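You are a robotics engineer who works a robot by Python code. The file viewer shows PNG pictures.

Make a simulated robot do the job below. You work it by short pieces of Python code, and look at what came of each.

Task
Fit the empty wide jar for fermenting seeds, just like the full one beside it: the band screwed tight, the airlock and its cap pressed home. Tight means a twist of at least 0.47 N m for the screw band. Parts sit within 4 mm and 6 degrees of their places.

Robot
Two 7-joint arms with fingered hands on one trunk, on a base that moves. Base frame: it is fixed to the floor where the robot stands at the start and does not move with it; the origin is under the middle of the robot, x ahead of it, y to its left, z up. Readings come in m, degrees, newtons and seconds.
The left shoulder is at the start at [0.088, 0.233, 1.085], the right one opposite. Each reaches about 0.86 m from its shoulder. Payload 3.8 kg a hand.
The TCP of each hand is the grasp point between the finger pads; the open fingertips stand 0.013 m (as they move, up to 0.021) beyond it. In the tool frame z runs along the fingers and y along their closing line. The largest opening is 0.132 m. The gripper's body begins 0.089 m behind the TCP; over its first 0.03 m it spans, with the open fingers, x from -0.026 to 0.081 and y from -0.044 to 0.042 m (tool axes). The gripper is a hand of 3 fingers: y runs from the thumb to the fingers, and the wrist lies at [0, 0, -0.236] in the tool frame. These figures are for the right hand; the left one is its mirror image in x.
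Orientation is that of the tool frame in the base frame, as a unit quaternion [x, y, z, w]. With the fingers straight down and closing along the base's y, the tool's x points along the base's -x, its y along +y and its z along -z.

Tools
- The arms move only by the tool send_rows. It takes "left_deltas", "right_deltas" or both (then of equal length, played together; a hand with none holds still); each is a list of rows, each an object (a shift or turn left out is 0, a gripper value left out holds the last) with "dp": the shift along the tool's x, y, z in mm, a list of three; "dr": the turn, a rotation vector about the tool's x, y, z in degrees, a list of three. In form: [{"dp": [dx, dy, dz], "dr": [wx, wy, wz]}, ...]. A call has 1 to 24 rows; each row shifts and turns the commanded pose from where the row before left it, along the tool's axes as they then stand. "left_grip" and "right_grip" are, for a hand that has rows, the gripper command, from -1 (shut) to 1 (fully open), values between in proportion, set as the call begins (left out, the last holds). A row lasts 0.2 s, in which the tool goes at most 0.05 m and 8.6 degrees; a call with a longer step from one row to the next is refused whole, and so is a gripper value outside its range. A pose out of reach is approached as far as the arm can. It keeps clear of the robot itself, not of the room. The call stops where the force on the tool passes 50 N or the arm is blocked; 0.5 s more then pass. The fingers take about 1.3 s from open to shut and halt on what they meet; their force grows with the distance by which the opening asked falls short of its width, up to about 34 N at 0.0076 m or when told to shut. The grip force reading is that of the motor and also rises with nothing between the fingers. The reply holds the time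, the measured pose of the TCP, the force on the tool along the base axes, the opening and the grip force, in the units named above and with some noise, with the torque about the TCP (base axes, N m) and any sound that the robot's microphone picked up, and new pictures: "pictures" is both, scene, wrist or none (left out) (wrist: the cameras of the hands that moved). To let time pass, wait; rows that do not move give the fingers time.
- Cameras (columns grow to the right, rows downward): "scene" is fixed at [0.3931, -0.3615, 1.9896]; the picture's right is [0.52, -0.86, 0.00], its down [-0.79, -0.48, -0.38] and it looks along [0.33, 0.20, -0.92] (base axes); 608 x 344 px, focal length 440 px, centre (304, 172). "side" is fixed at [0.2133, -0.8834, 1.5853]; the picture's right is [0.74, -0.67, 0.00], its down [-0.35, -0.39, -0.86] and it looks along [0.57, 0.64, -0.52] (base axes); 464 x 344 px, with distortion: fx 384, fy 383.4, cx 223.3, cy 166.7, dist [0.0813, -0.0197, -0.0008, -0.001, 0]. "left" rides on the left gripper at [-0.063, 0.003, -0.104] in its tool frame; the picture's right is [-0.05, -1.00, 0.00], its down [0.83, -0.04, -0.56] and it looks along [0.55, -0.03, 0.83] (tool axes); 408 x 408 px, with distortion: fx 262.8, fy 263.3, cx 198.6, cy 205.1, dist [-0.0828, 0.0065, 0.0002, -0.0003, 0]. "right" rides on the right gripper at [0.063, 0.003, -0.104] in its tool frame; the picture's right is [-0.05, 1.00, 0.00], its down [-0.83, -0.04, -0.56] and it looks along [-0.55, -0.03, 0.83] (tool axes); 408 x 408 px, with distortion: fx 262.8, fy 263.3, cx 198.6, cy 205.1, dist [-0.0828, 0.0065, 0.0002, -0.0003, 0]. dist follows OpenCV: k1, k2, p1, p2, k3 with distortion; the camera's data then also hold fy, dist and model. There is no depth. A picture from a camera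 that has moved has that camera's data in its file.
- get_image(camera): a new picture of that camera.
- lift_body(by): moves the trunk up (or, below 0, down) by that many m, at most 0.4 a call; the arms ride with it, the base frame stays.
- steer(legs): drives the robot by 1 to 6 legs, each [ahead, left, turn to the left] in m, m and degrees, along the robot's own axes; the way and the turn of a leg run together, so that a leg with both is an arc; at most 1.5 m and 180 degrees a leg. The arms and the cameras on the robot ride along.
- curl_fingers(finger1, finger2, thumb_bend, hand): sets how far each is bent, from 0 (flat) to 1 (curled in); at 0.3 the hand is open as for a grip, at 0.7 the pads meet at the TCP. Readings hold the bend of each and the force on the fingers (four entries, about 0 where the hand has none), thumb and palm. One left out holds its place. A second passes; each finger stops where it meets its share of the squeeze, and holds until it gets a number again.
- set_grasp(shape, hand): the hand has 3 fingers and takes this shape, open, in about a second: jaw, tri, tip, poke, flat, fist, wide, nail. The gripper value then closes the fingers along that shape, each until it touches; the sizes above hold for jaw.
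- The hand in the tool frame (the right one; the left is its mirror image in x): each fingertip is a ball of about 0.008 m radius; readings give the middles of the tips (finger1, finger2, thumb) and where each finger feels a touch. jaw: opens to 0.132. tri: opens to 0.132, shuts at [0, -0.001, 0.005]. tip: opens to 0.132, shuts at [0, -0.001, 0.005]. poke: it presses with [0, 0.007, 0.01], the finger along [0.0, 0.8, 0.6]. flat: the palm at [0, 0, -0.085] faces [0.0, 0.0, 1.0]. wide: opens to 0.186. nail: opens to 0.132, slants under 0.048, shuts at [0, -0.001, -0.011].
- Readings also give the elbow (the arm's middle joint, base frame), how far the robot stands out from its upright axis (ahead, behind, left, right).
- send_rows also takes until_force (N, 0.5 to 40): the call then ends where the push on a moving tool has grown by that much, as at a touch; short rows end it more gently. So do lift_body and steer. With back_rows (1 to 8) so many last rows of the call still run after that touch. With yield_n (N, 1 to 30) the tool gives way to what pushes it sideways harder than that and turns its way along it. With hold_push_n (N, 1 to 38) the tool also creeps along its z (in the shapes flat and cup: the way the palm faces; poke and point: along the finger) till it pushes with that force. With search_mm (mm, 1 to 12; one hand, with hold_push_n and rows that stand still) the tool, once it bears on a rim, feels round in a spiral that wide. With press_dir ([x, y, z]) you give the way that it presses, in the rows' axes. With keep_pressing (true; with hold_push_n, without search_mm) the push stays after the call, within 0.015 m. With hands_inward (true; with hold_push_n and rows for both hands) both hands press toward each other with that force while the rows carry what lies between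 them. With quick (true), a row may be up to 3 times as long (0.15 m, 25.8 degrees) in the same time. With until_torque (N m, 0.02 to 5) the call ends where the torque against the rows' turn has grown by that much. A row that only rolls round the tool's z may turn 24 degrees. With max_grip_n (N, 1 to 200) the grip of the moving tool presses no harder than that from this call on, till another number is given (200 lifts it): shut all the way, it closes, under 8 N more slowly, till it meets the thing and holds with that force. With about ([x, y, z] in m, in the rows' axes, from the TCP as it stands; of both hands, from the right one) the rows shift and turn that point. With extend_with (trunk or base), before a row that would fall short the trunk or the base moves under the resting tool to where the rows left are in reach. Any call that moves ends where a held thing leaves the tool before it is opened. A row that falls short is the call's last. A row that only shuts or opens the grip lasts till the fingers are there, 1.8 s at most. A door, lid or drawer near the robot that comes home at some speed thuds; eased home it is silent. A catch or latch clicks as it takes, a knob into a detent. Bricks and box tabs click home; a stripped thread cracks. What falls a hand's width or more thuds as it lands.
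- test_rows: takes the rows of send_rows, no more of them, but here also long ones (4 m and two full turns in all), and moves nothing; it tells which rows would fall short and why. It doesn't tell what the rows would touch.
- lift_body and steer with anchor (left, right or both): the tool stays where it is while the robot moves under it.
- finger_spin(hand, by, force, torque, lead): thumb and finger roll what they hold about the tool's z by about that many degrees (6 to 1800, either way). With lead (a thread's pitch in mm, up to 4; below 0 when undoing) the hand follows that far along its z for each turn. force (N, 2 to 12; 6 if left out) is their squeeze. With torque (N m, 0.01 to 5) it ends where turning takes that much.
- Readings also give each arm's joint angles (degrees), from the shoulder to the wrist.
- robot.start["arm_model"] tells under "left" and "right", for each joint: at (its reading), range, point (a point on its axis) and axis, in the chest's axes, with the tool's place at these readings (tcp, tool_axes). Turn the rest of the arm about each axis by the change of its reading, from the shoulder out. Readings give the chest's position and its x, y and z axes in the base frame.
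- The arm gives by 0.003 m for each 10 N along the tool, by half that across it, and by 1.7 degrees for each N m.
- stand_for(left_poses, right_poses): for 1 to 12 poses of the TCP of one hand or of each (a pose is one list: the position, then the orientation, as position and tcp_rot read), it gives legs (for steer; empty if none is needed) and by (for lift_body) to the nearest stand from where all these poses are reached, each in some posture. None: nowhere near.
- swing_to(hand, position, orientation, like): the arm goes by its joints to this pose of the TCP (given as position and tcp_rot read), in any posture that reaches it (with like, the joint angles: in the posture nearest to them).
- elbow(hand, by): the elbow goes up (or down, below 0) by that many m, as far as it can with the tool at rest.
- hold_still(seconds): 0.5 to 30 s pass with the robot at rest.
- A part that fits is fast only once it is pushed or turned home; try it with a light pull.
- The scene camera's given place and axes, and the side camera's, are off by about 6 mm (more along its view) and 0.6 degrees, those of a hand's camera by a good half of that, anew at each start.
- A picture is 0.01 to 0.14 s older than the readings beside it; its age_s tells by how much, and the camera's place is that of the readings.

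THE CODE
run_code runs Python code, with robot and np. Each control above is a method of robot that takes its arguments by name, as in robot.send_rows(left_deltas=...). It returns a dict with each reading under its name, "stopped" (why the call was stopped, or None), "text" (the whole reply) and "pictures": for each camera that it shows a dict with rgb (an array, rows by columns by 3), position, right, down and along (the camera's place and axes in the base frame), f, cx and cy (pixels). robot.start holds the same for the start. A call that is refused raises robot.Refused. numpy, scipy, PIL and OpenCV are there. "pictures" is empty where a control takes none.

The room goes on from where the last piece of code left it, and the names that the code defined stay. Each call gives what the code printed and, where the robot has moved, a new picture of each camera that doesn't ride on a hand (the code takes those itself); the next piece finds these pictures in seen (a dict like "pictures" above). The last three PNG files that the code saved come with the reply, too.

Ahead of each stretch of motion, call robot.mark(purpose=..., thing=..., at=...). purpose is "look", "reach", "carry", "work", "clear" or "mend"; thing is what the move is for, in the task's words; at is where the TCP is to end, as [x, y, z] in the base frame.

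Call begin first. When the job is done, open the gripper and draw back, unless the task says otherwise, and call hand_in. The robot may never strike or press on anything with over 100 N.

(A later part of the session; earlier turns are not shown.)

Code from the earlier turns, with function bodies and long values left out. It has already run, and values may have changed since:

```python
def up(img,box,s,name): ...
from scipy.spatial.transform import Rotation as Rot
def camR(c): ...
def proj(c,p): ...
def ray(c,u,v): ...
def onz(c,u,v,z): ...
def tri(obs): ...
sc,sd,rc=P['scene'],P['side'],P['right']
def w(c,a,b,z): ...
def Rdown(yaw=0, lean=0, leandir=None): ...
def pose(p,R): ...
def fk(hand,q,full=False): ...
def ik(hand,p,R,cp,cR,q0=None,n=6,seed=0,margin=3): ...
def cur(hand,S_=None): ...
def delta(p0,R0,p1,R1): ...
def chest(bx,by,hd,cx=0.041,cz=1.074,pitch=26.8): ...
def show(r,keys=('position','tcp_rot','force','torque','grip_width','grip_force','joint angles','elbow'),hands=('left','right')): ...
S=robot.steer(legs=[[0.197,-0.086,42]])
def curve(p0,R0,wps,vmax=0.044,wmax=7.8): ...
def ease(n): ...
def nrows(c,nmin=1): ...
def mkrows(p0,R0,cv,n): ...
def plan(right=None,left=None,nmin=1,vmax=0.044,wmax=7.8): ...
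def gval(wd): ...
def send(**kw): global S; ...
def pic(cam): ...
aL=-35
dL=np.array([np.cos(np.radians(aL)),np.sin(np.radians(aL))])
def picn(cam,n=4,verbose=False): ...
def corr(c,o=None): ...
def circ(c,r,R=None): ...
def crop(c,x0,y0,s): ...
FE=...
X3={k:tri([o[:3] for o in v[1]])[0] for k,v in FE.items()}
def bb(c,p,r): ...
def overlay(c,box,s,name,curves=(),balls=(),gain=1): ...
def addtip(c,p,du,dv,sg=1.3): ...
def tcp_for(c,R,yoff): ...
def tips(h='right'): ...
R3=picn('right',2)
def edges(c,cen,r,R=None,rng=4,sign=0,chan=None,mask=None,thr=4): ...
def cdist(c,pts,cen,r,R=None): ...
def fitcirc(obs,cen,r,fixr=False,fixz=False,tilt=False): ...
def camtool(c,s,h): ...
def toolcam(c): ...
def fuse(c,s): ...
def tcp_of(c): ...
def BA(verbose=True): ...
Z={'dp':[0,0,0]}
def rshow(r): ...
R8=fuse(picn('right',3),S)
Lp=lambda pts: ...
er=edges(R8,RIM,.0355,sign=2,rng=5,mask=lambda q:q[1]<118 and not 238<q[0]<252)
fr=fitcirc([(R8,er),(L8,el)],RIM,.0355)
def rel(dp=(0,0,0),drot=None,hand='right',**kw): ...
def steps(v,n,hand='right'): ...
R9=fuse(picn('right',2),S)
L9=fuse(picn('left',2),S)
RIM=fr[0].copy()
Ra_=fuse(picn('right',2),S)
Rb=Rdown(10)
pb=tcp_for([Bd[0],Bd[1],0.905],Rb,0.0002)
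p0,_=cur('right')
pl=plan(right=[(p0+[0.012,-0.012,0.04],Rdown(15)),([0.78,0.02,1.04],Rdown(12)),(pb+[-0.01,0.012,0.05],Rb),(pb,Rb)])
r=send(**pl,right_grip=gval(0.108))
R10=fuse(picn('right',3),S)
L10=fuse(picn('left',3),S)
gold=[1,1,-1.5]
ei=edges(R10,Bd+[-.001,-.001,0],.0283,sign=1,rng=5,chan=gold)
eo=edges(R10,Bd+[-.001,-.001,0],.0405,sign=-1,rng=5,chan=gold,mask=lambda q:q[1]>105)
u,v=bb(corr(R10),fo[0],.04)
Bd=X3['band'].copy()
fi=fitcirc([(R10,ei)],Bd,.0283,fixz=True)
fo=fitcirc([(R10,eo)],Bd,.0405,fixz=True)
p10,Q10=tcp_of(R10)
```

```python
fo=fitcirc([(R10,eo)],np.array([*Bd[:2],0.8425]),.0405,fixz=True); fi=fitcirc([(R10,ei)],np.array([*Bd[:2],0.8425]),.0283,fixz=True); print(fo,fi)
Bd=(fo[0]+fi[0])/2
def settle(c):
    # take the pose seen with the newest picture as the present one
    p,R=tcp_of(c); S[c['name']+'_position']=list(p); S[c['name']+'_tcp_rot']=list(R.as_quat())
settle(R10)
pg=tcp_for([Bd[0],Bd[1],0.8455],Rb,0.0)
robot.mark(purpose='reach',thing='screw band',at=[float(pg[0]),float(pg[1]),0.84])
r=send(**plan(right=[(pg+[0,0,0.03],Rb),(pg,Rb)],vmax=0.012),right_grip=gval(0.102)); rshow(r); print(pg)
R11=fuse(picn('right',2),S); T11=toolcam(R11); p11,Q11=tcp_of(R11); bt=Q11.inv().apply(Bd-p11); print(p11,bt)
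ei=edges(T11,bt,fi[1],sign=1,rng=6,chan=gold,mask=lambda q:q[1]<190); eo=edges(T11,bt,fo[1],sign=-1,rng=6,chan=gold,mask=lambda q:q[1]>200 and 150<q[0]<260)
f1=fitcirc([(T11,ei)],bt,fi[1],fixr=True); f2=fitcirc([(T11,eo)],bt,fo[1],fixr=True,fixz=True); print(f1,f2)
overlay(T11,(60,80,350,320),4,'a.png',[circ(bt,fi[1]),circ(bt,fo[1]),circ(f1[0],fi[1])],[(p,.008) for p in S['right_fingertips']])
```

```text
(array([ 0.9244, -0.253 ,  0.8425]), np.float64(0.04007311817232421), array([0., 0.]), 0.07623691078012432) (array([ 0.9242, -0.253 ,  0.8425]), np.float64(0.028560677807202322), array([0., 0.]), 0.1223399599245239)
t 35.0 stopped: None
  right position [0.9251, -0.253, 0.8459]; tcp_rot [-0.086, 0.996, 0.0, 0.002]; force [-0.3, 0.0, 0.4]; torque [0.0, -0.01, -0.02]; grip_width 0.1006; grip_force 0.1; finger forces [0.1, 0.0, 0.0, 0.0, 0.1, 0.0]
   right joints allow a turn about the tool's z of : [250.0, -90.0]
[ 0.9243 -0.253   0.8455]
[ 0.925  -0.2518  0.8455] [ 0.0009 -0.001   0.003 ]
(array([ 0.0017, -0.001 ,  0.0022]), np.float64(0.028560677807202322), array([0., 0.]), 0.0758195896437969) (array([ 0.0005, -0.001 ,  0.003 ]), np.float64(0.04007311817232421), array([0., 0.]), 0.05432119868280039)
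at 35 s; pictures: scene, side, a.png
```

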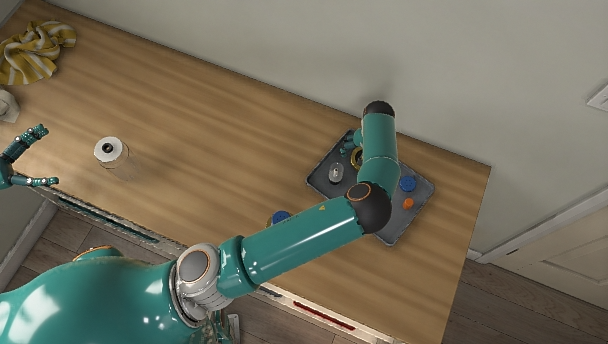

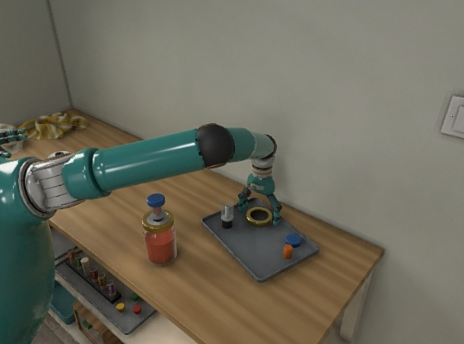

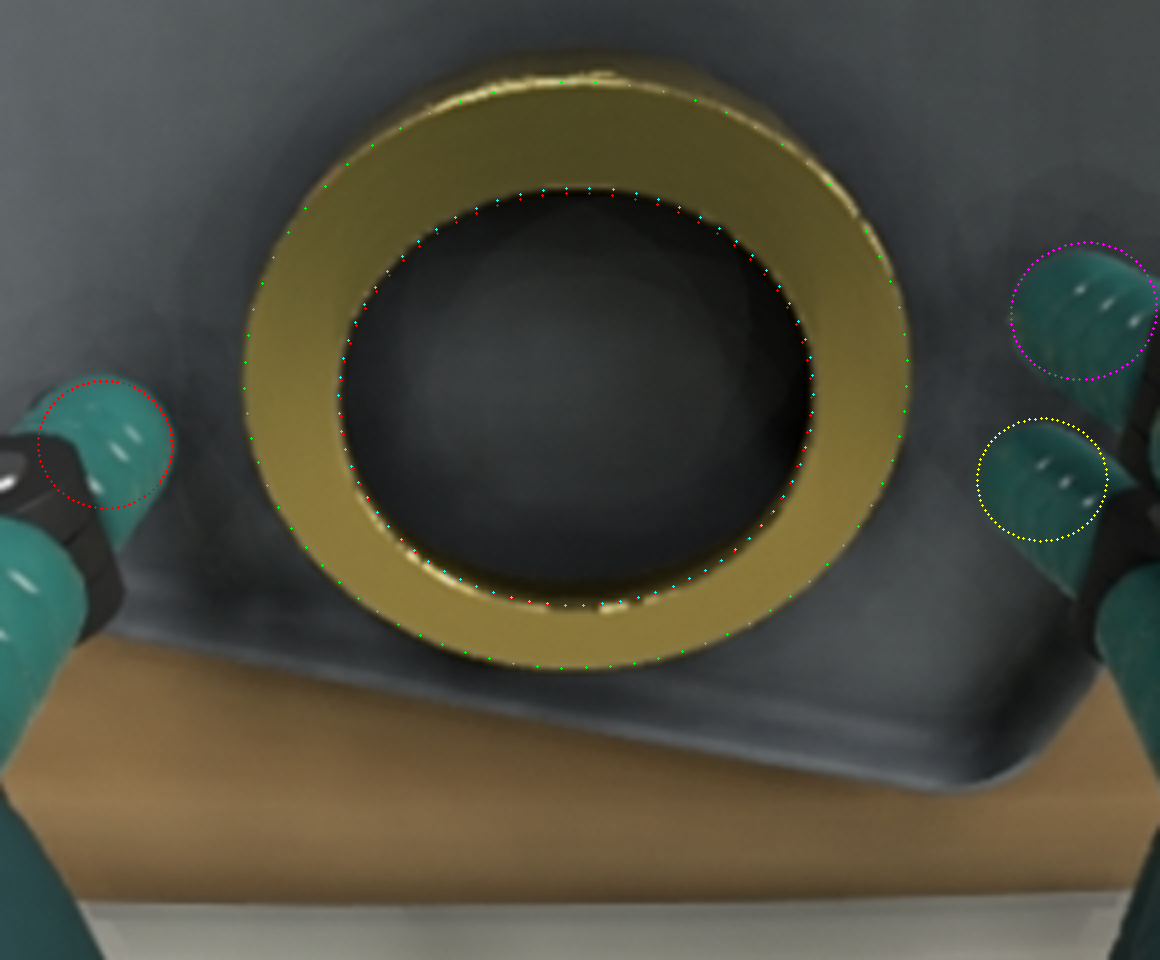

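```python
r=send(right_deltas=[{'dp':[0.4,-0.3,2.5]},{'dp':[0.3,-0.2,2.3]},{'dp':[0.1,0,1.2]}]); rshow(r)
r=send(right_deltas=[Z],right_grip=-1,max_grip_n=22); rshow(r); print(r['right_fingertips'])
R12=fuse(picn('right',1),S); up(R12['rgb'],(60,80,350,320),4,'a.png')
if 0.07<r['right_grip_width']<0.09:
    robot.mark(purpose='carry',thing='screw band',at=[0.924,-0.253,0.88])
    r=send(right_deltas=[{'dp':[0,0,-d]} for d in (3,7,10,12,8)]); rshow(r); print(r['right_fingertips'])
    R13=fuse(picn('right',2),S); T13=toolcam(R13)
    def fitband(T,b0):
        ei=edges(T,b0,.02856,sign=0,rng=5,chan=[1,.5,-1.5],mask=lambda q:q[1]<195); eo=edges(T,b0,.0401,sign=0,rng=4,chan=[1,.5,-1.5],mask=lambda q:(q[1]>215 and 150<q[0]<255) or (q[1]<150))
        return fitcirc([(T,ei)],b0,.02856,fixr=True),fitcirc([(T,eo)],b0,.0401,fixr=True),fitcirc([(T,eo)],b0,.0401,fixr=True,tilt=True)
    fb=fitband(T13,np.array([0,-0.0005,-0.003])); print(*fb,sep='\n')
    overlay(T13,(60,80,350,320),4,'b.png',[circ(fb[0][0],.02856),circ(fb[1][0],.0401)])
```

```text
t 35.9 stopped: None
  right position [0.9262, -0.2521, 0.8391]; tcp_rot [-0.086, 0.996, 0.0, 0.002]; force [0.1, 0.6, -0.1]; torque [0.0, 0.03, -0.04]; grip_width 0.1006; grip_force 0.0; finger forces [0.0, 0.0, 0.0, 0.1, 0.0, 0.1]
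   right joints allow a turn about the tool's z of : [240.0, -90.0]
t 37.6 stopped: None
  right position [0.9262, -0.2522, 0.8391]; tcp_rot [-0.086, 0.996, 0.0, 0.002]; force [0.5, -0.6, -0.1]; torque [0.05, 0.03, 0.04]; grip_width 0.0719; grip_force 21.8; finger forces [5.2, 5.5, 0.0, 0.1, 10.8, 0.0]
   left_mean force : [0.16, -0.12, 0.05]
   right_mean force : [-0.04, -0.04, -0.01]
   right_touch : [[0.0088, 0.0363, 0.0047], [-0.0098, 0.036, 0.0061], [0.0009, -0.0424, 0.0033]]
   right joints allow a turn about the tool's z of : [240.0, -90.0]
[[0.0121, 0.0423, 0.0055], [-0.0122, 0.0404, 0.0063], [0.0006, -0.0492, 0.004]]
t 39.0 stopped: None
  right position [0.9236, -0.2535, 0.8786]; tcp_rot [-0.086, 0.996, 0.0, 0.002]; force [-0.1, 0.1, -0.4]; torque [0.0, -0.02, -0.02]; grip_width 0.0713; grip_force 22.0; finger forces [11.4, 11.4, 0.0, 0.1, 22.5, 0.0]
   right_touch : [[0.0102, 0.0373, 0.005], [-0.0108, 0.0364, 0.0048], [-0.0005, -0.0415, 0.0028]]
   right joints allow a turn about the tool's z of : [240.0, -90.0]
[[0.0121, 0.0423, 0.0055], [-0.0123, 0.0414, 0.0046], [0.0003, -0.0478, 0.0041]]
(array([ 0.0023, -0.0023, -0.0042]), 0.02856, array([0., 0.]), 0.04411201240392697)
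(array([ 0.0013, -0.0016, -0.0043]), 0.0401, array([0., 0.]), 0.251592995692413)
(array([ 0.001 , -0.0012, -0.0029]), 0.0401, array([ 1.9389, -1.4713]), 0.14413411689027555)
at 39 s; pictures: scene, side, a.png, b.png
```

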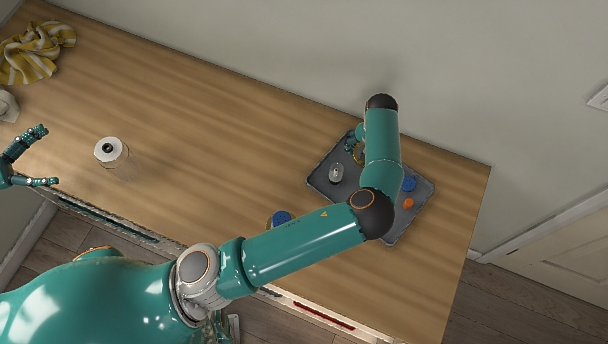

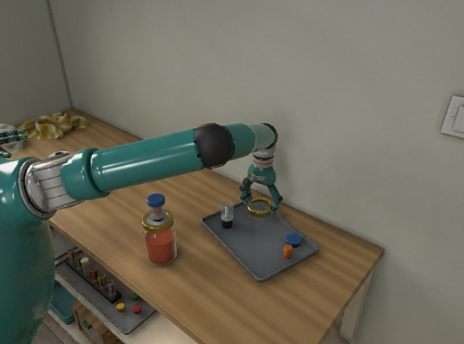

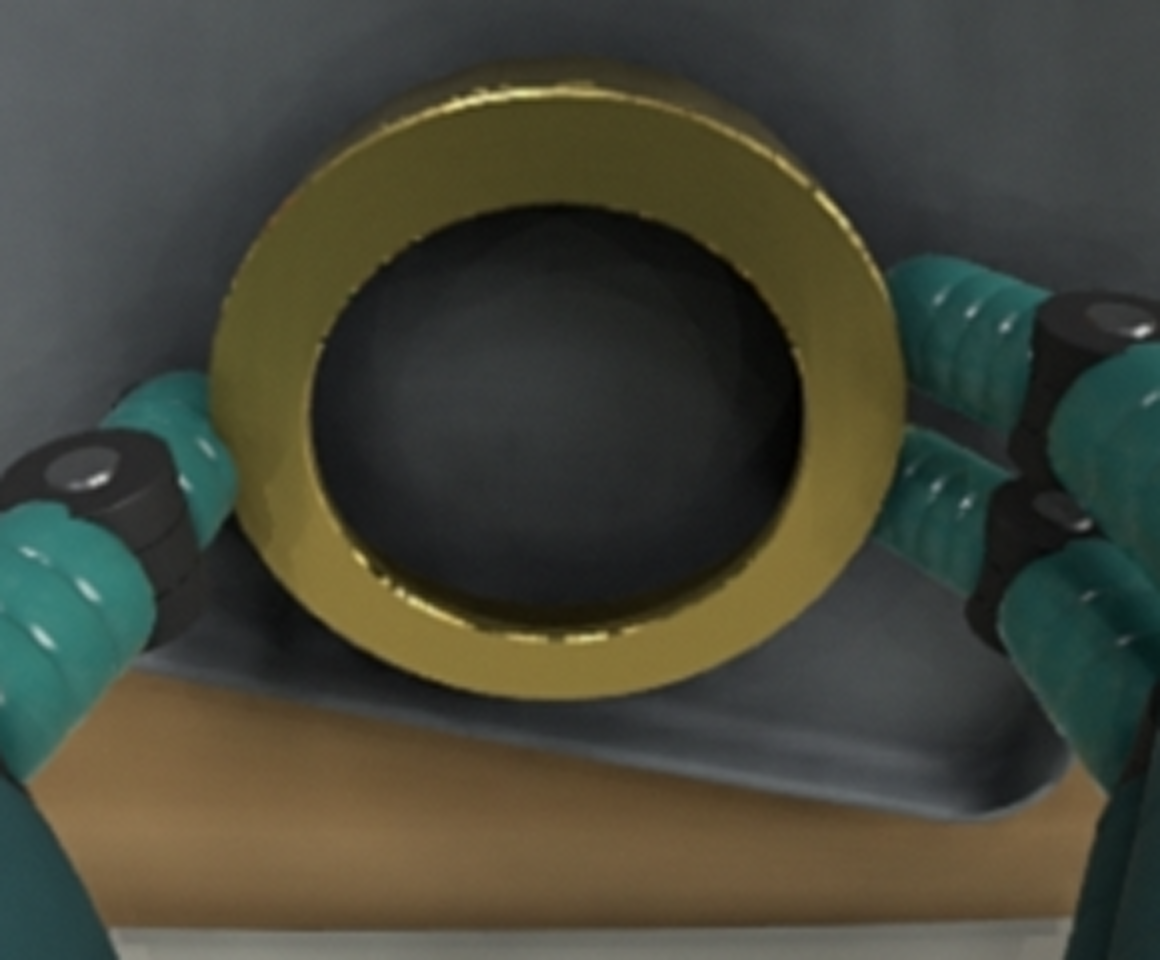

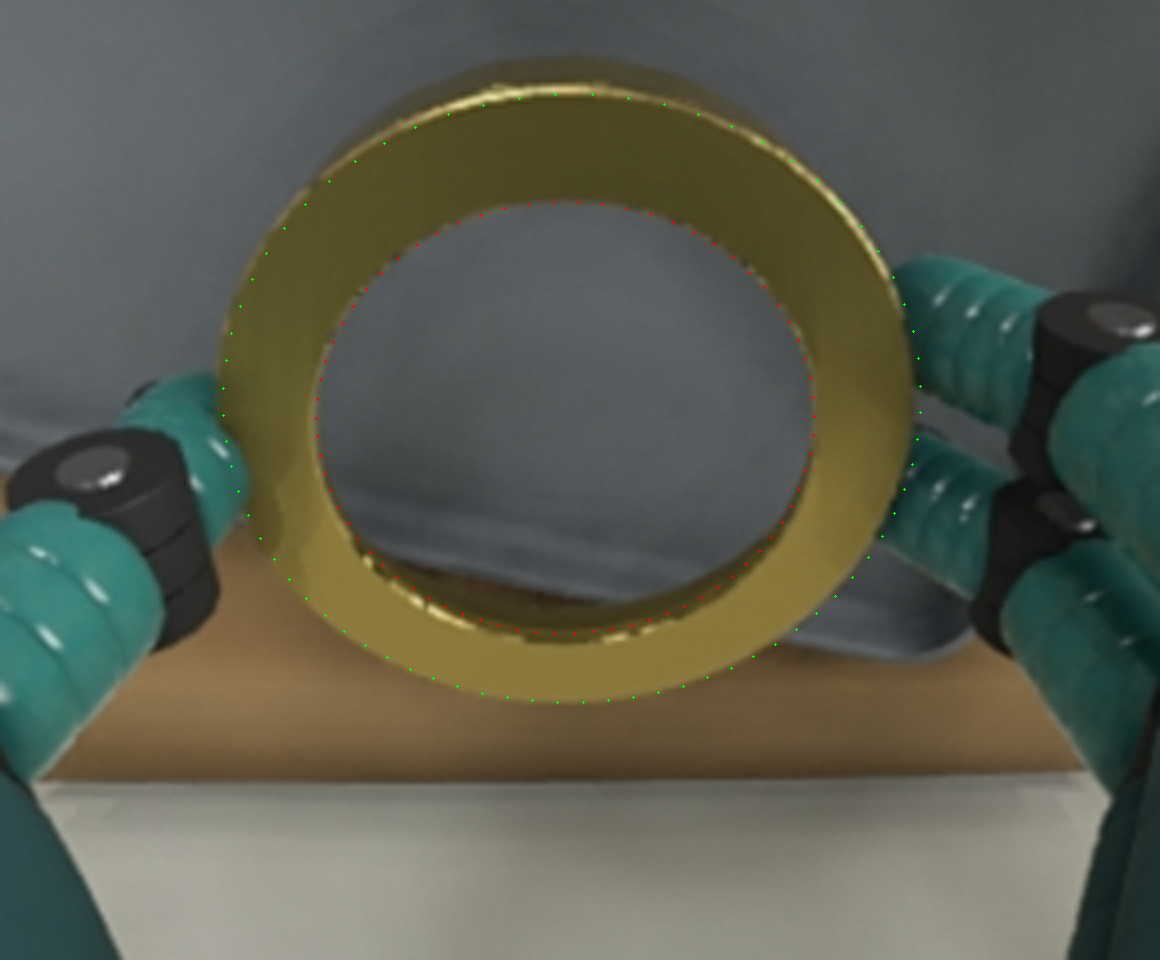

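```python
settle(R13)
bt=np.array([0.001,-0.002,-0.004]); JC=np.array([0.5545,0.3159])
Rs=Rdown(172)
pt=np.array([*JC,0.995])-Rs.apply([bt[0],bt[1],0])
pl=plan(right=[([0.915,-0.23,0.95],Rdown(25)),([0.80,0.0,1.03],Rdown(88)),([0.60,0.27,1.03],Rdown(156)),(pt,Rs)],wmax=8.4)
print(len(pl['right_deltas'])); tr=robot.test_rows(**pl) if len(pl['right_deltas'])<=24 else None; print(tr and tr['text'])
```

```text
22
every row is in reach
right fingertips at the last pose, as now bent (base frame): [[0.561, 0.272, 0.989], [0.537, 0.276, 0.989], [0.562, 0.362, 0.99]]
at 39 s; pictures: scene, side
```

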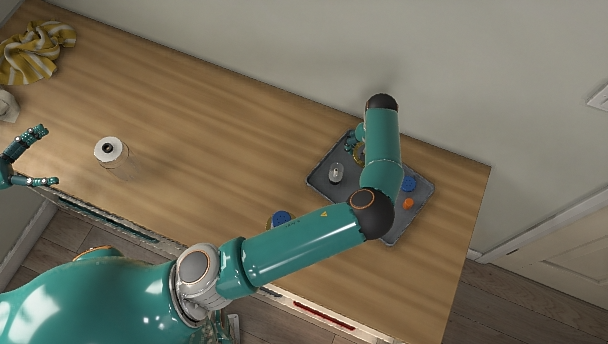

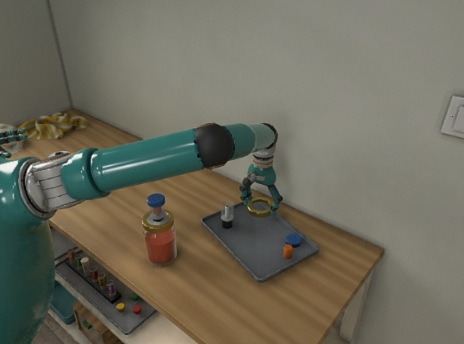

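```python
robot.mark(purpose='carry',thing='screw band to the empty jar',at=list(map(float,pt)))
r=send(**pl); show(r); print(pt,r['right_fingertips'])
R14=fuse(picn('right',3),S); L14=fuse(picn('left',3),S)
p14,Q14=tcp_of(R14); bc=p14+Q14.apply(bt); print(p14,bc)
overlay(R14,(60,50,350,300),4,'a.png',[circ([*JC,.949],.0363),circ([*JC,.959],.013),circ(bc,.0401)])
overlay(L14,(120,60,310,220),6,'b.png',[circ([*JC,.949],.0363),circ(bc,.0401),circ(bc-[0,0,.0195],.0408)])
print(*fitband(toolcam(R14),bt),sep='\n')
```

```text
t 43.8 stopped: None
  left position [0.4583, 0.407, 0.9909]; tcp_rot [0.211, 0.674, -0.214, 0.675]; force [-1.1, 0.0, -0.4]; torque [0.01, -0.01, 0.0]; grip_width 0.1317; grip_force 0.0; joint angles [27.0, 49.3, -0.5, 110.6, -52.1, 54.7, -156.5]; elbow [-0.0028, 0.4309, 0.9129]
  right position [0.555, 0.3139, 0.993]; tcp_rot [0.998, -0.069, 0.002, 0.0]; force [-0.3, -1.1, 0.1]; torque [-0.04, -0.02, -0.04]; grip_width 0.071; grip_force 22.2; joint angles [119.1, 37.8, -76.6, 89.6, 103.0, -91.0, -142.7]; elbow [0.675, 0.0421, 1.2199]
   right_touch : [[0.0093, 0.0359, 0.0049], [-0.0099, 0.0358, 0.0049], [0.0001, -0.0419, 0.0026]]
   right joints allow a turn about the tool's z of : [350.0, -30.0]
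[0.5532 0.3141 0.995 ] [[0.012, 0.0422, 0.0054], [-0.0123, 0.0414, 0.0046], [0.0001, -0.0464, 0.0034]]
[0.5548 0.3142 0.9932] [0.5561 0.3161 0.9972]
(array([ 0.0029, -0.0027, -0.0061]), 0.02856, array([0., 0.]), 0.10936883114623729)
(array([ 0.0014, -0.0027, -0.0043]), 0.0401, array([0., 0.]), 0.10581464277599005)
(array([ 0.0012, -0.0027, -0.0038]), 0.0401, array([ 0.0619, -0.6188]), 0.17072175040034304)
at 44 s; pictures: scene, side, a.png, b.png
```

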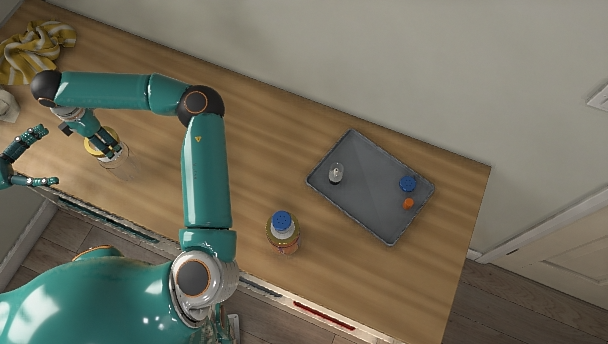

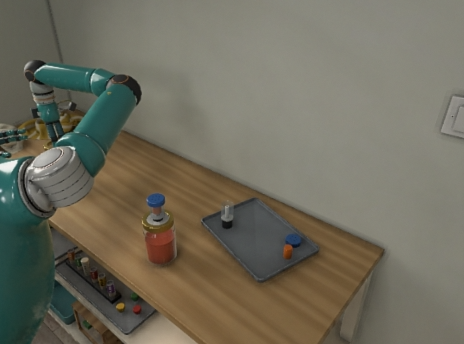

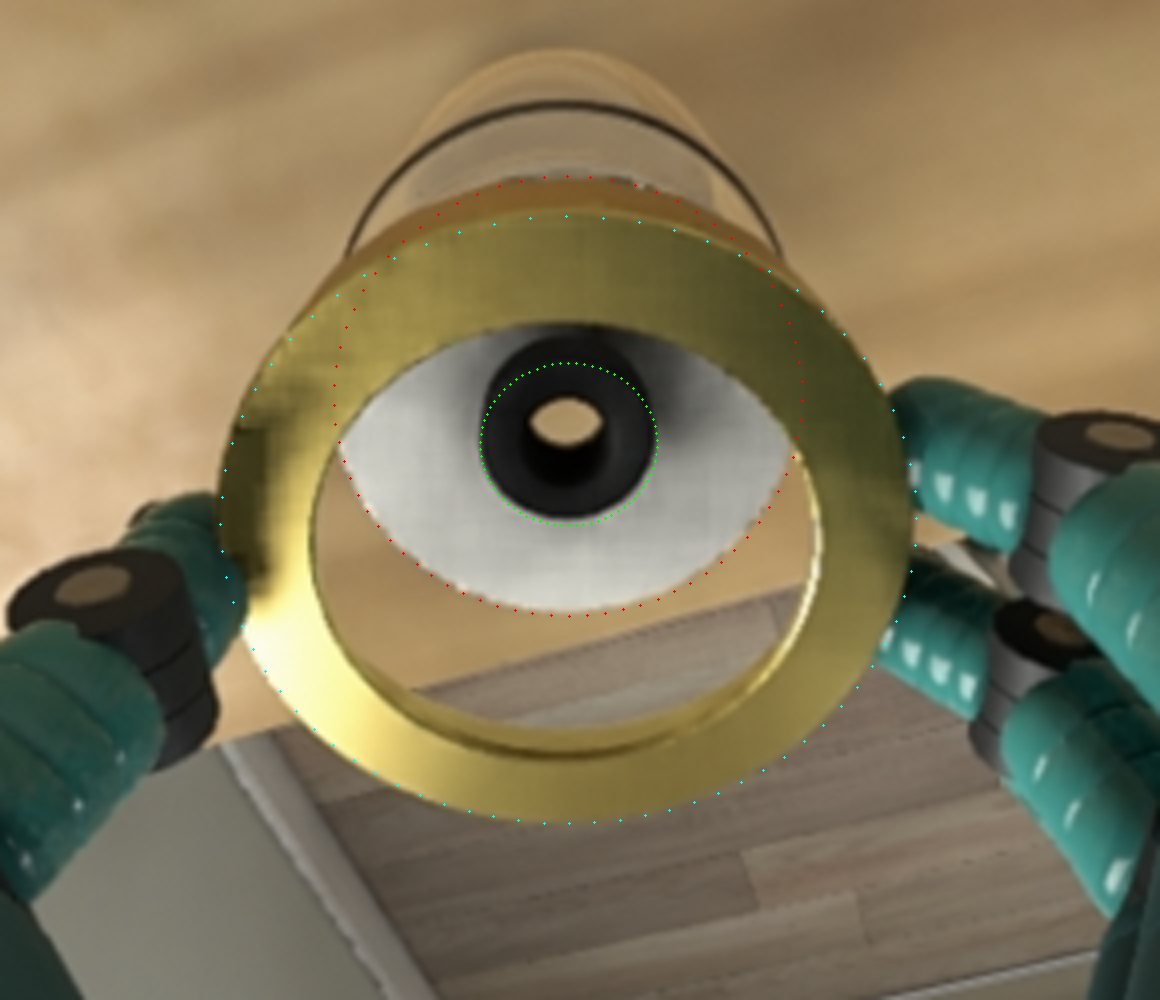

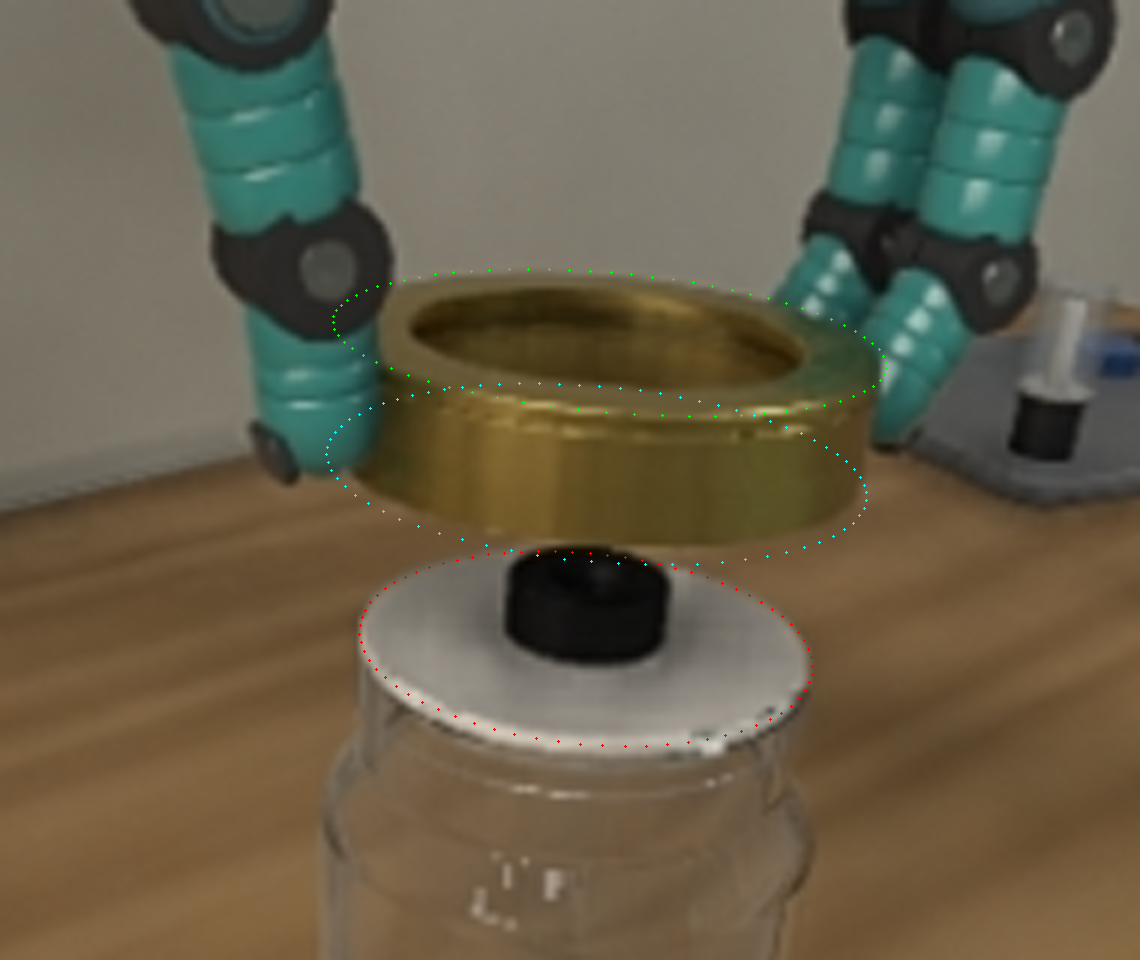

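```python
RL=Rdown(aL,85)
pl_=np.array([*(JC-0.005*dL),0.8625])-RL.apply([0,-0.001,0])
settle(L14)
pl=plan(left=[([*(JC-0.092*dL),0.90],Rdown(aL,86)),([*(JC-0.045*dL),0.867],RL),(pl_,RL)],vmax=0.022)
print(len(pl['left_deltas']),robot.test_rows(**pl)['text'])
robot.mark(purpose='reach',thing='empty jar (to hold it)',at=list(map(float,pl_)))
r=send(**pl,left_grip=gval(0.115)); show(r); print(pl_)
L15=fuse(picn('left',3),S); R15=fuse(picn('right',2),S)
overlay(L15,(0,0,408,408),2.5,'b.png',[circ([*JC,.949],.0363),circ([*JC,.92],.042),circ([*JC,.8625],.042),circ([*JC,.818],.042)])
overlay(R15,(0,0,408,300),3,'a.png',[circ([*JC,.959],.013)],[(p,.008) for p in tips('left')])
```

```text
12 every row is in reach
left fingertips at the last pose, as now bent (base frame): [[0.597, 0.376, 0.874], [0.596, 0.377, 0.85], [0.51, 0.255, 0.862]]
t 46.6 stopped: None
  left position [0.5485, 0.3175, 0.8628]; tcp_rot [0.222, 0.702, -0.203, 0.645]; force [-0.8, 1.3, 0.3]; torque [0.03, -0.01, 0.01]; grip_width 0.1141; grip_force 0.1; joint angles [32.1, 34.5, -20.3, 102.3, -70.4, 45.7, -162.0]; elbow [0.0631, 0.394, 0.8582]
  right position [0.5548, 0.314, 0.993]; tcp_rot [0.998, -0.07, 0.002, 0.0]; force [-0.1, -0.4, 0.1]; torque [-0.01, -0.03, -0.03]; grip_width 0.071; grip_force 22.2; joint angles [119.1, 37.8, -76.6, 89.6, 103.0, -91.0, -142.5]; elbow [0.675, 0.0421, 1.2199]
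   right_touch : [[0.009, 0.0363, 0.0048], [-0.0102, 0.0361, 0.0048], [0.0002, -0.0418, 0.0032]]
   left joints allow a turn about the tool's z of : [10.0, -360.0]
[0.551  0.3196 0.8625]
at 47 s; pictures: scene, side, b.png, a.png
```

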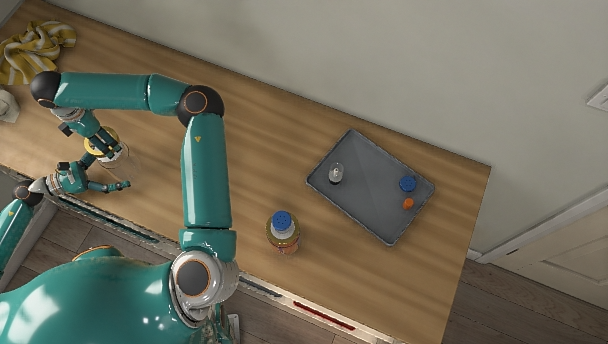

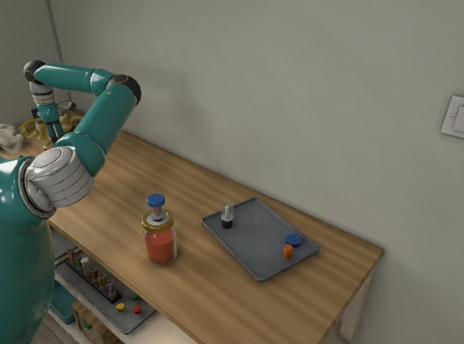

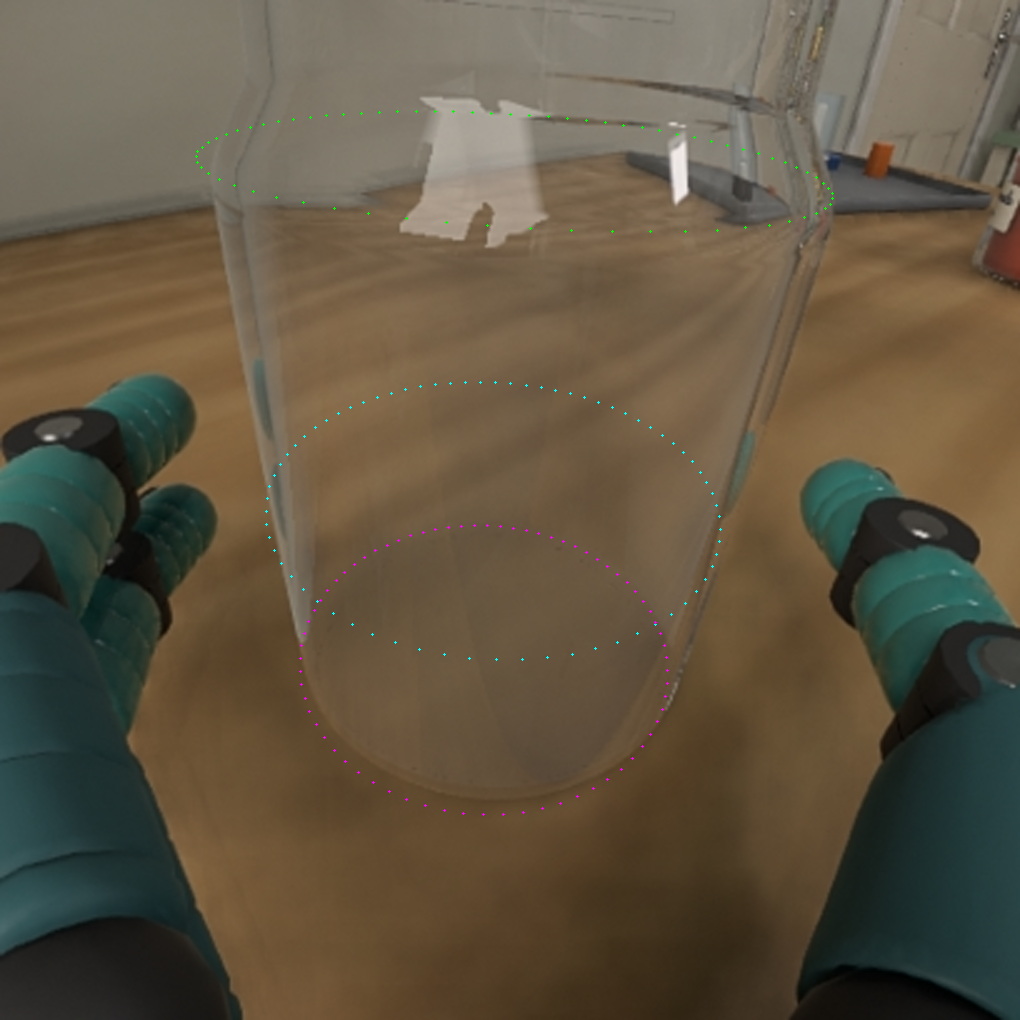

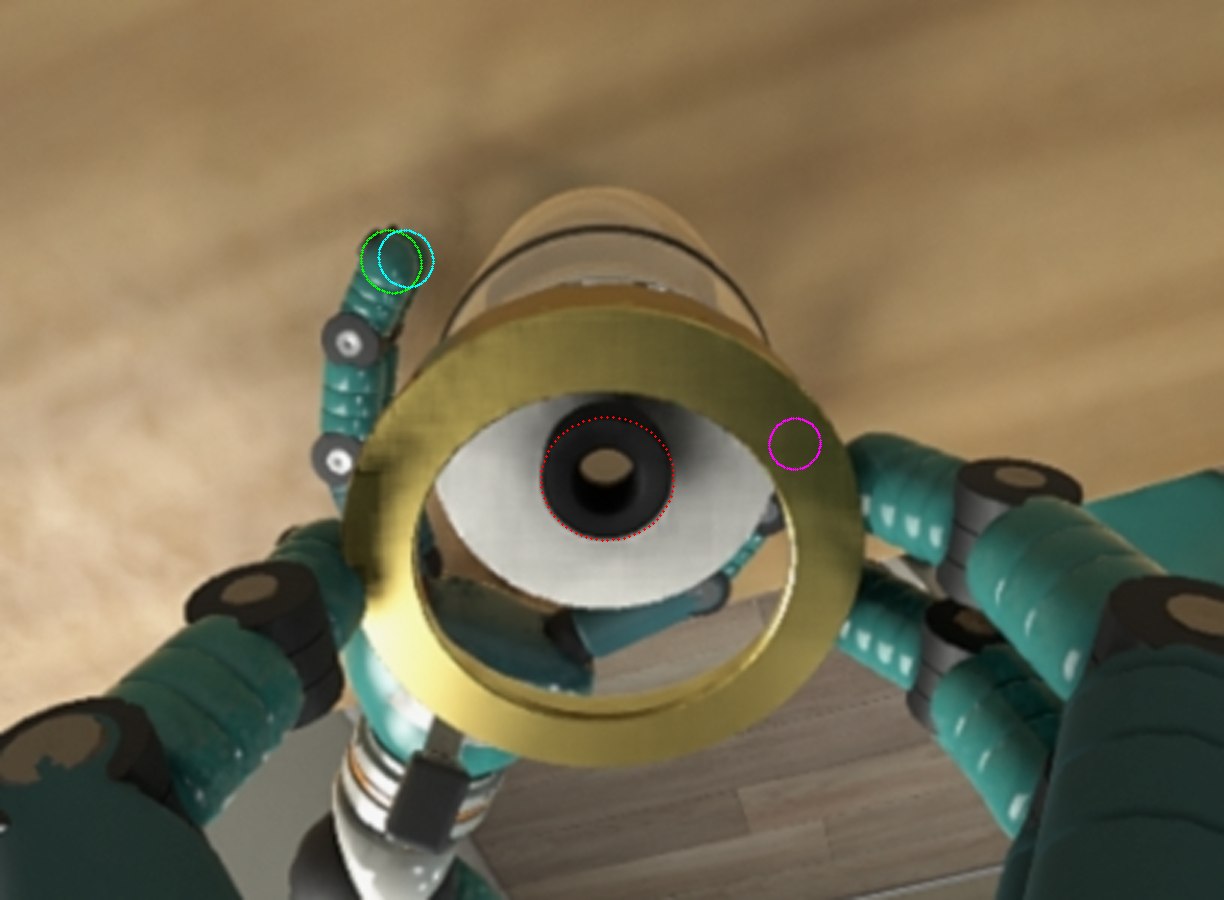

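```python
robot.mark(purpose='work',thing='empty jar (hold it)',at=[0.5495,0.318,0.8628])
r=send(left_deltas=[Z,Z,Z],left_grip=-1,max_grip_n=25); show(r,keys=('position','force','torque','grip_width','grip_force','finger forces','fingertips'))
R16=fuse(picn('right',3),S); T16=toolcam(R16); p16,Q16=tcp_of(R16)
def fitjar(T,p,Q,c0):
    g0=Q.inv().apply(np.array([*c0,.959])-p)
    eg=edges(T,g0,.0128,sign=1,rng=5,mask=lambda q:q[1]>proj(corr(T),g0)[0][1]-5)
    ed=edges(T,g0+[0,0,.01],.0363,sign=-1,rng=5,chan=[0,0,1],mask=lambda q:q[1]>175)
    return fitcirc([(T,eg)],g0,.0128,fixz=True),fitcirc([(T,ed)],g0+[0,0,.01],.0363,fixz=True,fixr=True),g0
fj=fitjar(T16,p16,Q16,JC); print(*fj,sep='\n'); print('before',*fitjar(toolcam(R15),*tcp_of(R15),JC),sep='\n')
fb=fitband(T16,bt); print(*fb,sep='\n'); print(p16,Q16.as_matrix())
overlay(T16,(60,50,350,300),4,'a.png',[circ(fj[0][0],fj[0][1]),circ(fj[1][0],.0363),circ(fb[1][0],.0401)])
```

```text
t 49.1 stopped: None
  left position [0.5485, 0.3177, 0.8631]; force [0.6, -0.9, 0.4]; torque [0.02, 0.03, -0.01]; grip_width 0.0767; grip_force 24.8; finger forces [11.6, 11.6, 0.0, 0.0, 22.5, 0.0]; fingertips [[-0.0121, 0.0475, 0.005], [0.0118, 0.0472, 0.0049], [-0.0001, -0.0467, 0.0035]]
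  right position [0.5549, 0.314, 0.993]; force [0.3, -0.7, 1.0]; torque [0.01, 0.01, 0.0]; grip_width 0.0711; grip_force 22.1; finger forces [11.1, 10.9, 0.1, 0.1, 21.6, 0.1]; fingertips [[0.0122, 0.0419, 0.0045], [-0.0111, 0.0403, 0.0065], [0.0001, -0.0464, 0.0034]]
   left_mean force : [-0.06, 0.44, -0.2]
   left_touch : [[-0.0106, 0.0421, 0.004], [0.0107, 0.0415, 0.005], [0.0001, -0.0412, 0.0051]]
   right_mean force : [-0.05, -0.14, -0.18]
   right_touch : [[0.0096, 0.0373, 0.0047], [-0.0096, 0.0362, 0.0057], [-0.0003, -0.042, 0.0025]]
   left joints allow a turn about the tool's z of : [10.0, -360.0]
(array([-0.0003, -0.0006,  0.0342]), np.float64(0.012954989476092348), array([0., 0.]), 0.06461340417900395)
(array([-0.0005, -0.0007,  0.0442]), 0.0363, array([0., 0.]), 0.09762962654946841)
[ 0.0001 -0.0014  0.0342]
before
(array([ 0.0004, -0.0016,  0.0342]), np.float64(0.012947104628204023), array([0., 0.]), 0.0709555091424815)
(array([ 0.0001, -0.0018,  0.0442]), 0.0363, array([0., 0.]), 0.11025553145275752)
[ 0.0002 -0.0014  0.0342]
(array([ 0.0025, -0.0025, -0.0056]), 0.02856, array([0., 0.]), 0.1386552584813995)
(array([ 0.0009, -0.0027, -0.003 ]), 0.0401, array([0., 0.]), 0.12080103167858137)
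(array([ 0.0013, -0.0027, -0.0044]), 0.0401, array([0.0477, 1.6101]), 0.09156846341447962)
[0.554  0.3145 0.9932] [[ 0.9902 -0.1397  0.0038]
 [-0.1397 -0.9902  0.0008]
 [ 0.0037 -0.0014 -1.    ]]
at 49 s; pictures: scene, side, a.png
```

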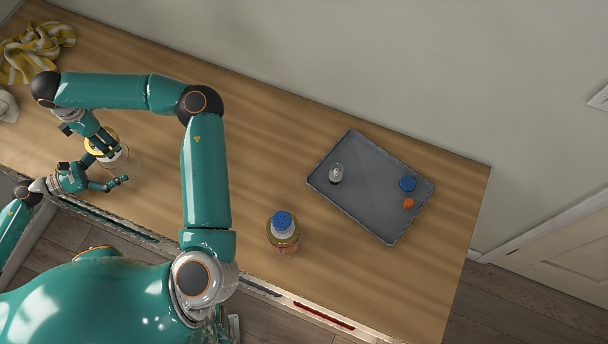

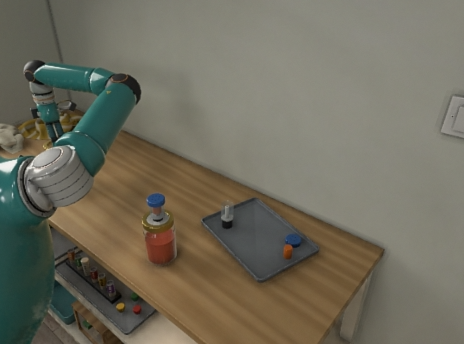

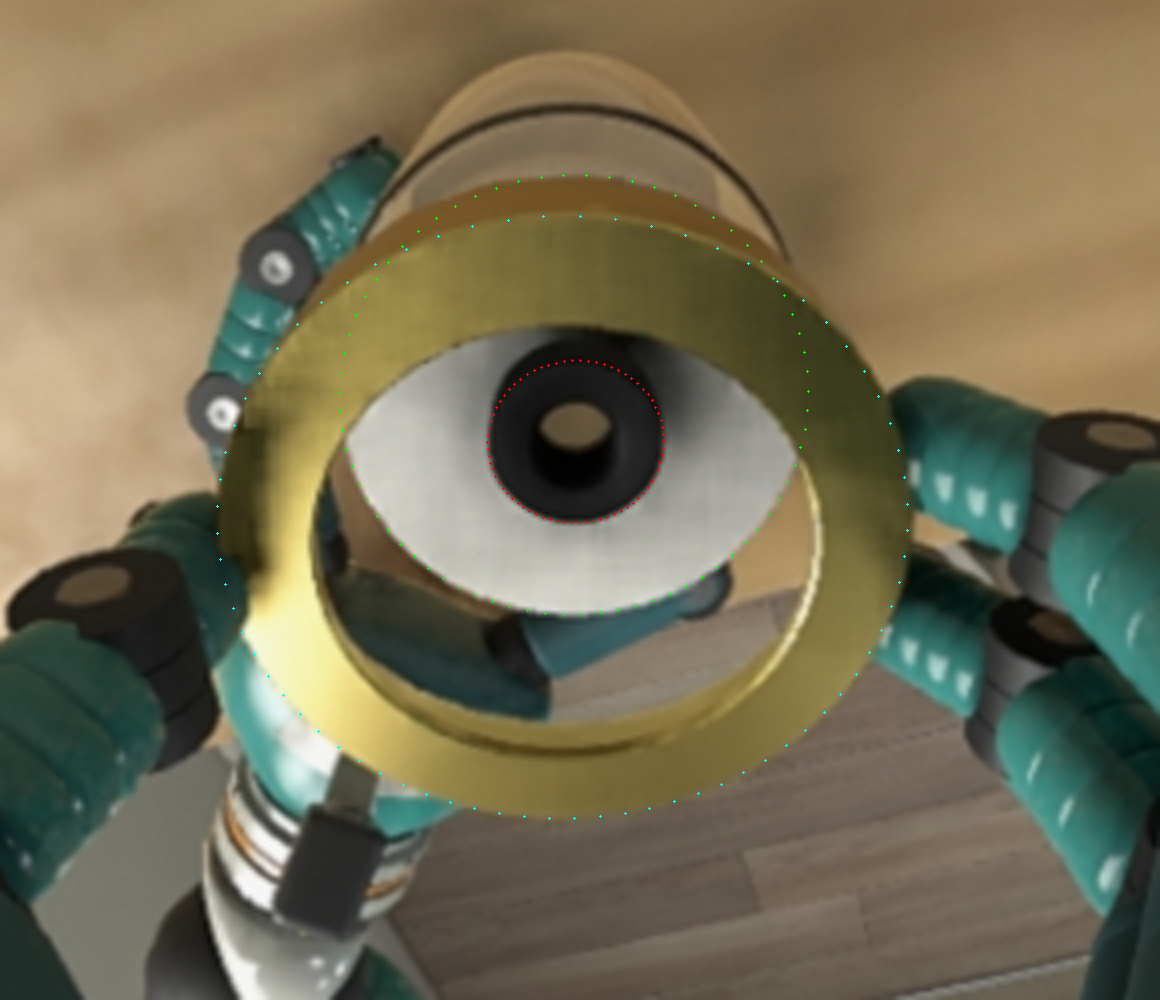

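```python
robot.mark(purpose='carry',thing='screw band onto the jar neck',at=[0.5523,0.3126,0.951])
wv=np.array([.14,.24,.26,.22,.14])
r=send(right_deltas=[{'dp':[-1.6*a,2.1*a,26*a]} for a in wv]); rshow(r)
R17=fuse(picn('right',2),S); T17=toolcam(R17); p17,Q17=tcp_of(R17)
g0=Q17.inv().apply(np.array([0.5538,0.3151,.959])-p17)
eg=edges(T17,g0,.01295,sign=1,rng=6,mask=lambda q:q[1]>proj(corr(T17),g0)[0][1]-5)
fg=fitcirc([(T17,eg)],g0,.01295,fixz=True); print(g0,fg,fitcirc([(T17,eg)],g0,.01295,fixr=True))
fb=fitband(T17,bt); print(*fb,sep='\n')
overlay(T17,(60,50,350,300),4,'a.png',[circ(fg[0],fg[1]),circ(fb[1][0],.0401)])
```

```text
t 50.6 stopped: None
  right position [0.5518, 0.3135, 0.9668]; tcp_rot [0.998, -0.07, 0.002, 0.0]; force [-0.2, 0.3, 0.1]; torque [0.0, 0.01, 0.01]; grip_width 0.0711; grip_force 22.2; finger forces [11.1, 10.9, 0.1, 0.0, 21.7, 0.0]
   left_touch : [[-0.011, 0.0416, 0.0045], [0.0103, 0.0421, 0.0048], [0.0001, -0.0411, 0.0045]]
   right_touch : [[0.01, 0.0369, 0.0048], [-0.0098, 0.0369, 0.0064], [0.0, -0.042, 0.0024]]
   right joints allow a turn about the tool's z of : [350.0, -30.0]
[ 0.0017 -0.0011  0.0074] (array([ 0.0016, -0.0014,  0.0074]), np.float64(0.013060822935689715), array([0., 0.]), 0.0570059315958003) (array([ 0.0021, -0.0014,  0.0065]), 0.01295, array([0., 0.]), 0.05700595576082921)
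(array([ 0.0023, -0.0025, -0.0053]), 0.02856, array([0., 0.]), 0.08292129086489833)
(array([ 0.0009, -0.0027, -0.003 ]), 0.0401, array([0., 0.]), 0.1235695000155885)
(array([ 0.0013, -0.0027, -0.0043]), 0.0401, array([0.1747, 1.6387]), 0.08750160979963514)
at 51 s; pictures: scene, side, a.png
```

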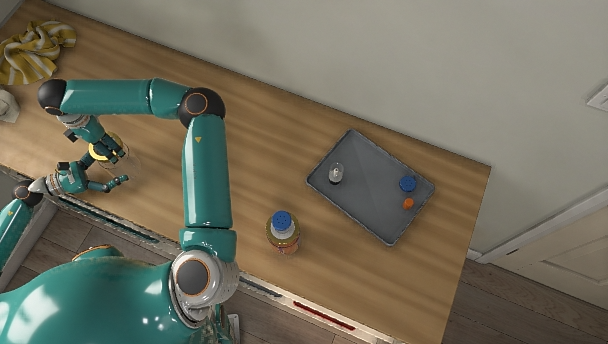

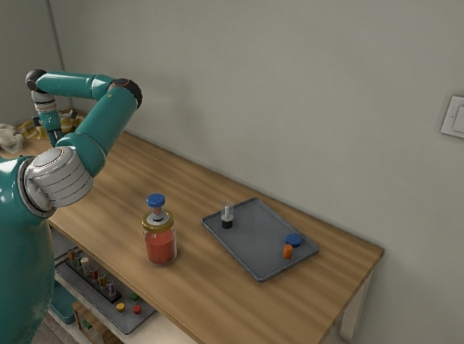

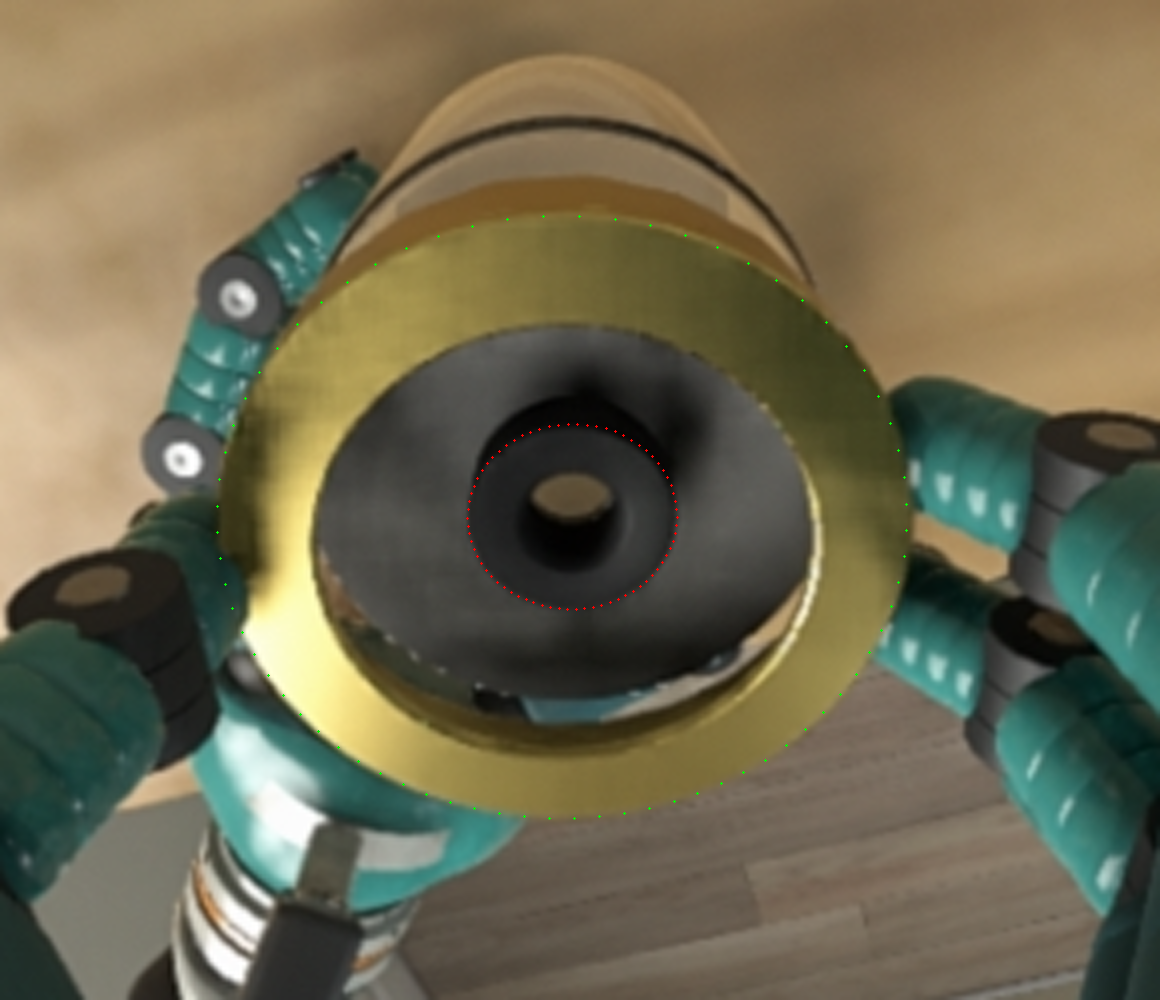

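```python
r=send(right_deltas=[{'dp':[0.25,0.6,1.4]}]*2+[{'dp':[0,0,1.4]}]*15,until_force=3); show(r,keys=('position','force','torque','grip_width','finger forces'))
R18=fuse(picn('right',2),S); T18=toolcam(R18); p18,Q18=tcp_of(R18)
def grom(T,p,Q,c0=(0.5538,0.3151)):
    g0=Q.inv().apply(np.array([*c0,.959])-p)
    eg=edges(T,g0,.01295,sign=1,rng=6,mask=lambda q:q[1]>proj(corr(T),g0)[0][1]-5)
    return fitcirc([(T,eg)],g0,.01295,fixz=True)
fg=grom(T18,p18,Q18); print(p18,fg); fb=fitband(T18,bt); print(*fb,sep='\n')
overlay(T18,(60,50,350,300),4,'a.png',[circ(fg[0],fg[1]),circ(fb[1][0],.0401)])
L18=fuse(picn('left',2),S); up(L18['rgb'],(0,0,408,160),3,'b.png')
```

```text
t 53.4 stopped: stopped in row 12 (right hand): the force on the tool changed by as much as was asked; the commanded pose now lies on the row's line, as far along as the tool got
  left position [0.5485, 0.3173, 0.8632]; force [-0.6, -0.4, 0.6]; torque [0.04, -0.05, -0.01]; grip_width 0.0767; finger forces [11.5, 11.4, 0.0, 0.0, 22.8, 0.1]
  right position [0.5524, 0.3127, 0.9542]; force [0.4, 0.3, 0.8]; torque [-0.12, 0.02, 0.03]; grip_width 0.071; finger forces [11.1, 11.0, 0.1, 0.0, 22.4, 0.0]
   left_touch : [[-0.0119, 0.042, 0.0043], [0.0108, 0.0416, 0.005], [0.0001, -0.042, 0.0057]]
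   right_touch : [[0.0096, 0.0357, 0.0046], [-0.0095, 0.036, 0.0057], [0.0007, -0.0422, 0.0024]]
   right joints allow a turn about the tool's z of : [350.0, -30.0]
   stopped in row 12 (right hand) : the force on the tool changed by as much as was asked; the commanded pose now lies on the row's line, as far along as the tool got
[0.5522 0.3131 0.9541] (array([ 0.0023, -0.002 , -0.0049]), np.float64(0.012889922406956219), array([0., 0.]), 0.05714464742240255)
(array([ 0.0024, -0.0025, -0.0046]), 0.02856, array([0., 0.]), 0.10923748464977698)
(array([ 0.0012, -0.0028, -0.0039]), 0.0401, array([0., 0.]), 0.08901642187450311)
(array([ 0.0013, -0.0028, -0.0044]), 0.0401, array([-0.0712,  0.5725]), 0.1331106006604856)
at 53 s; pictures: scene, side, a.png, b.png
```

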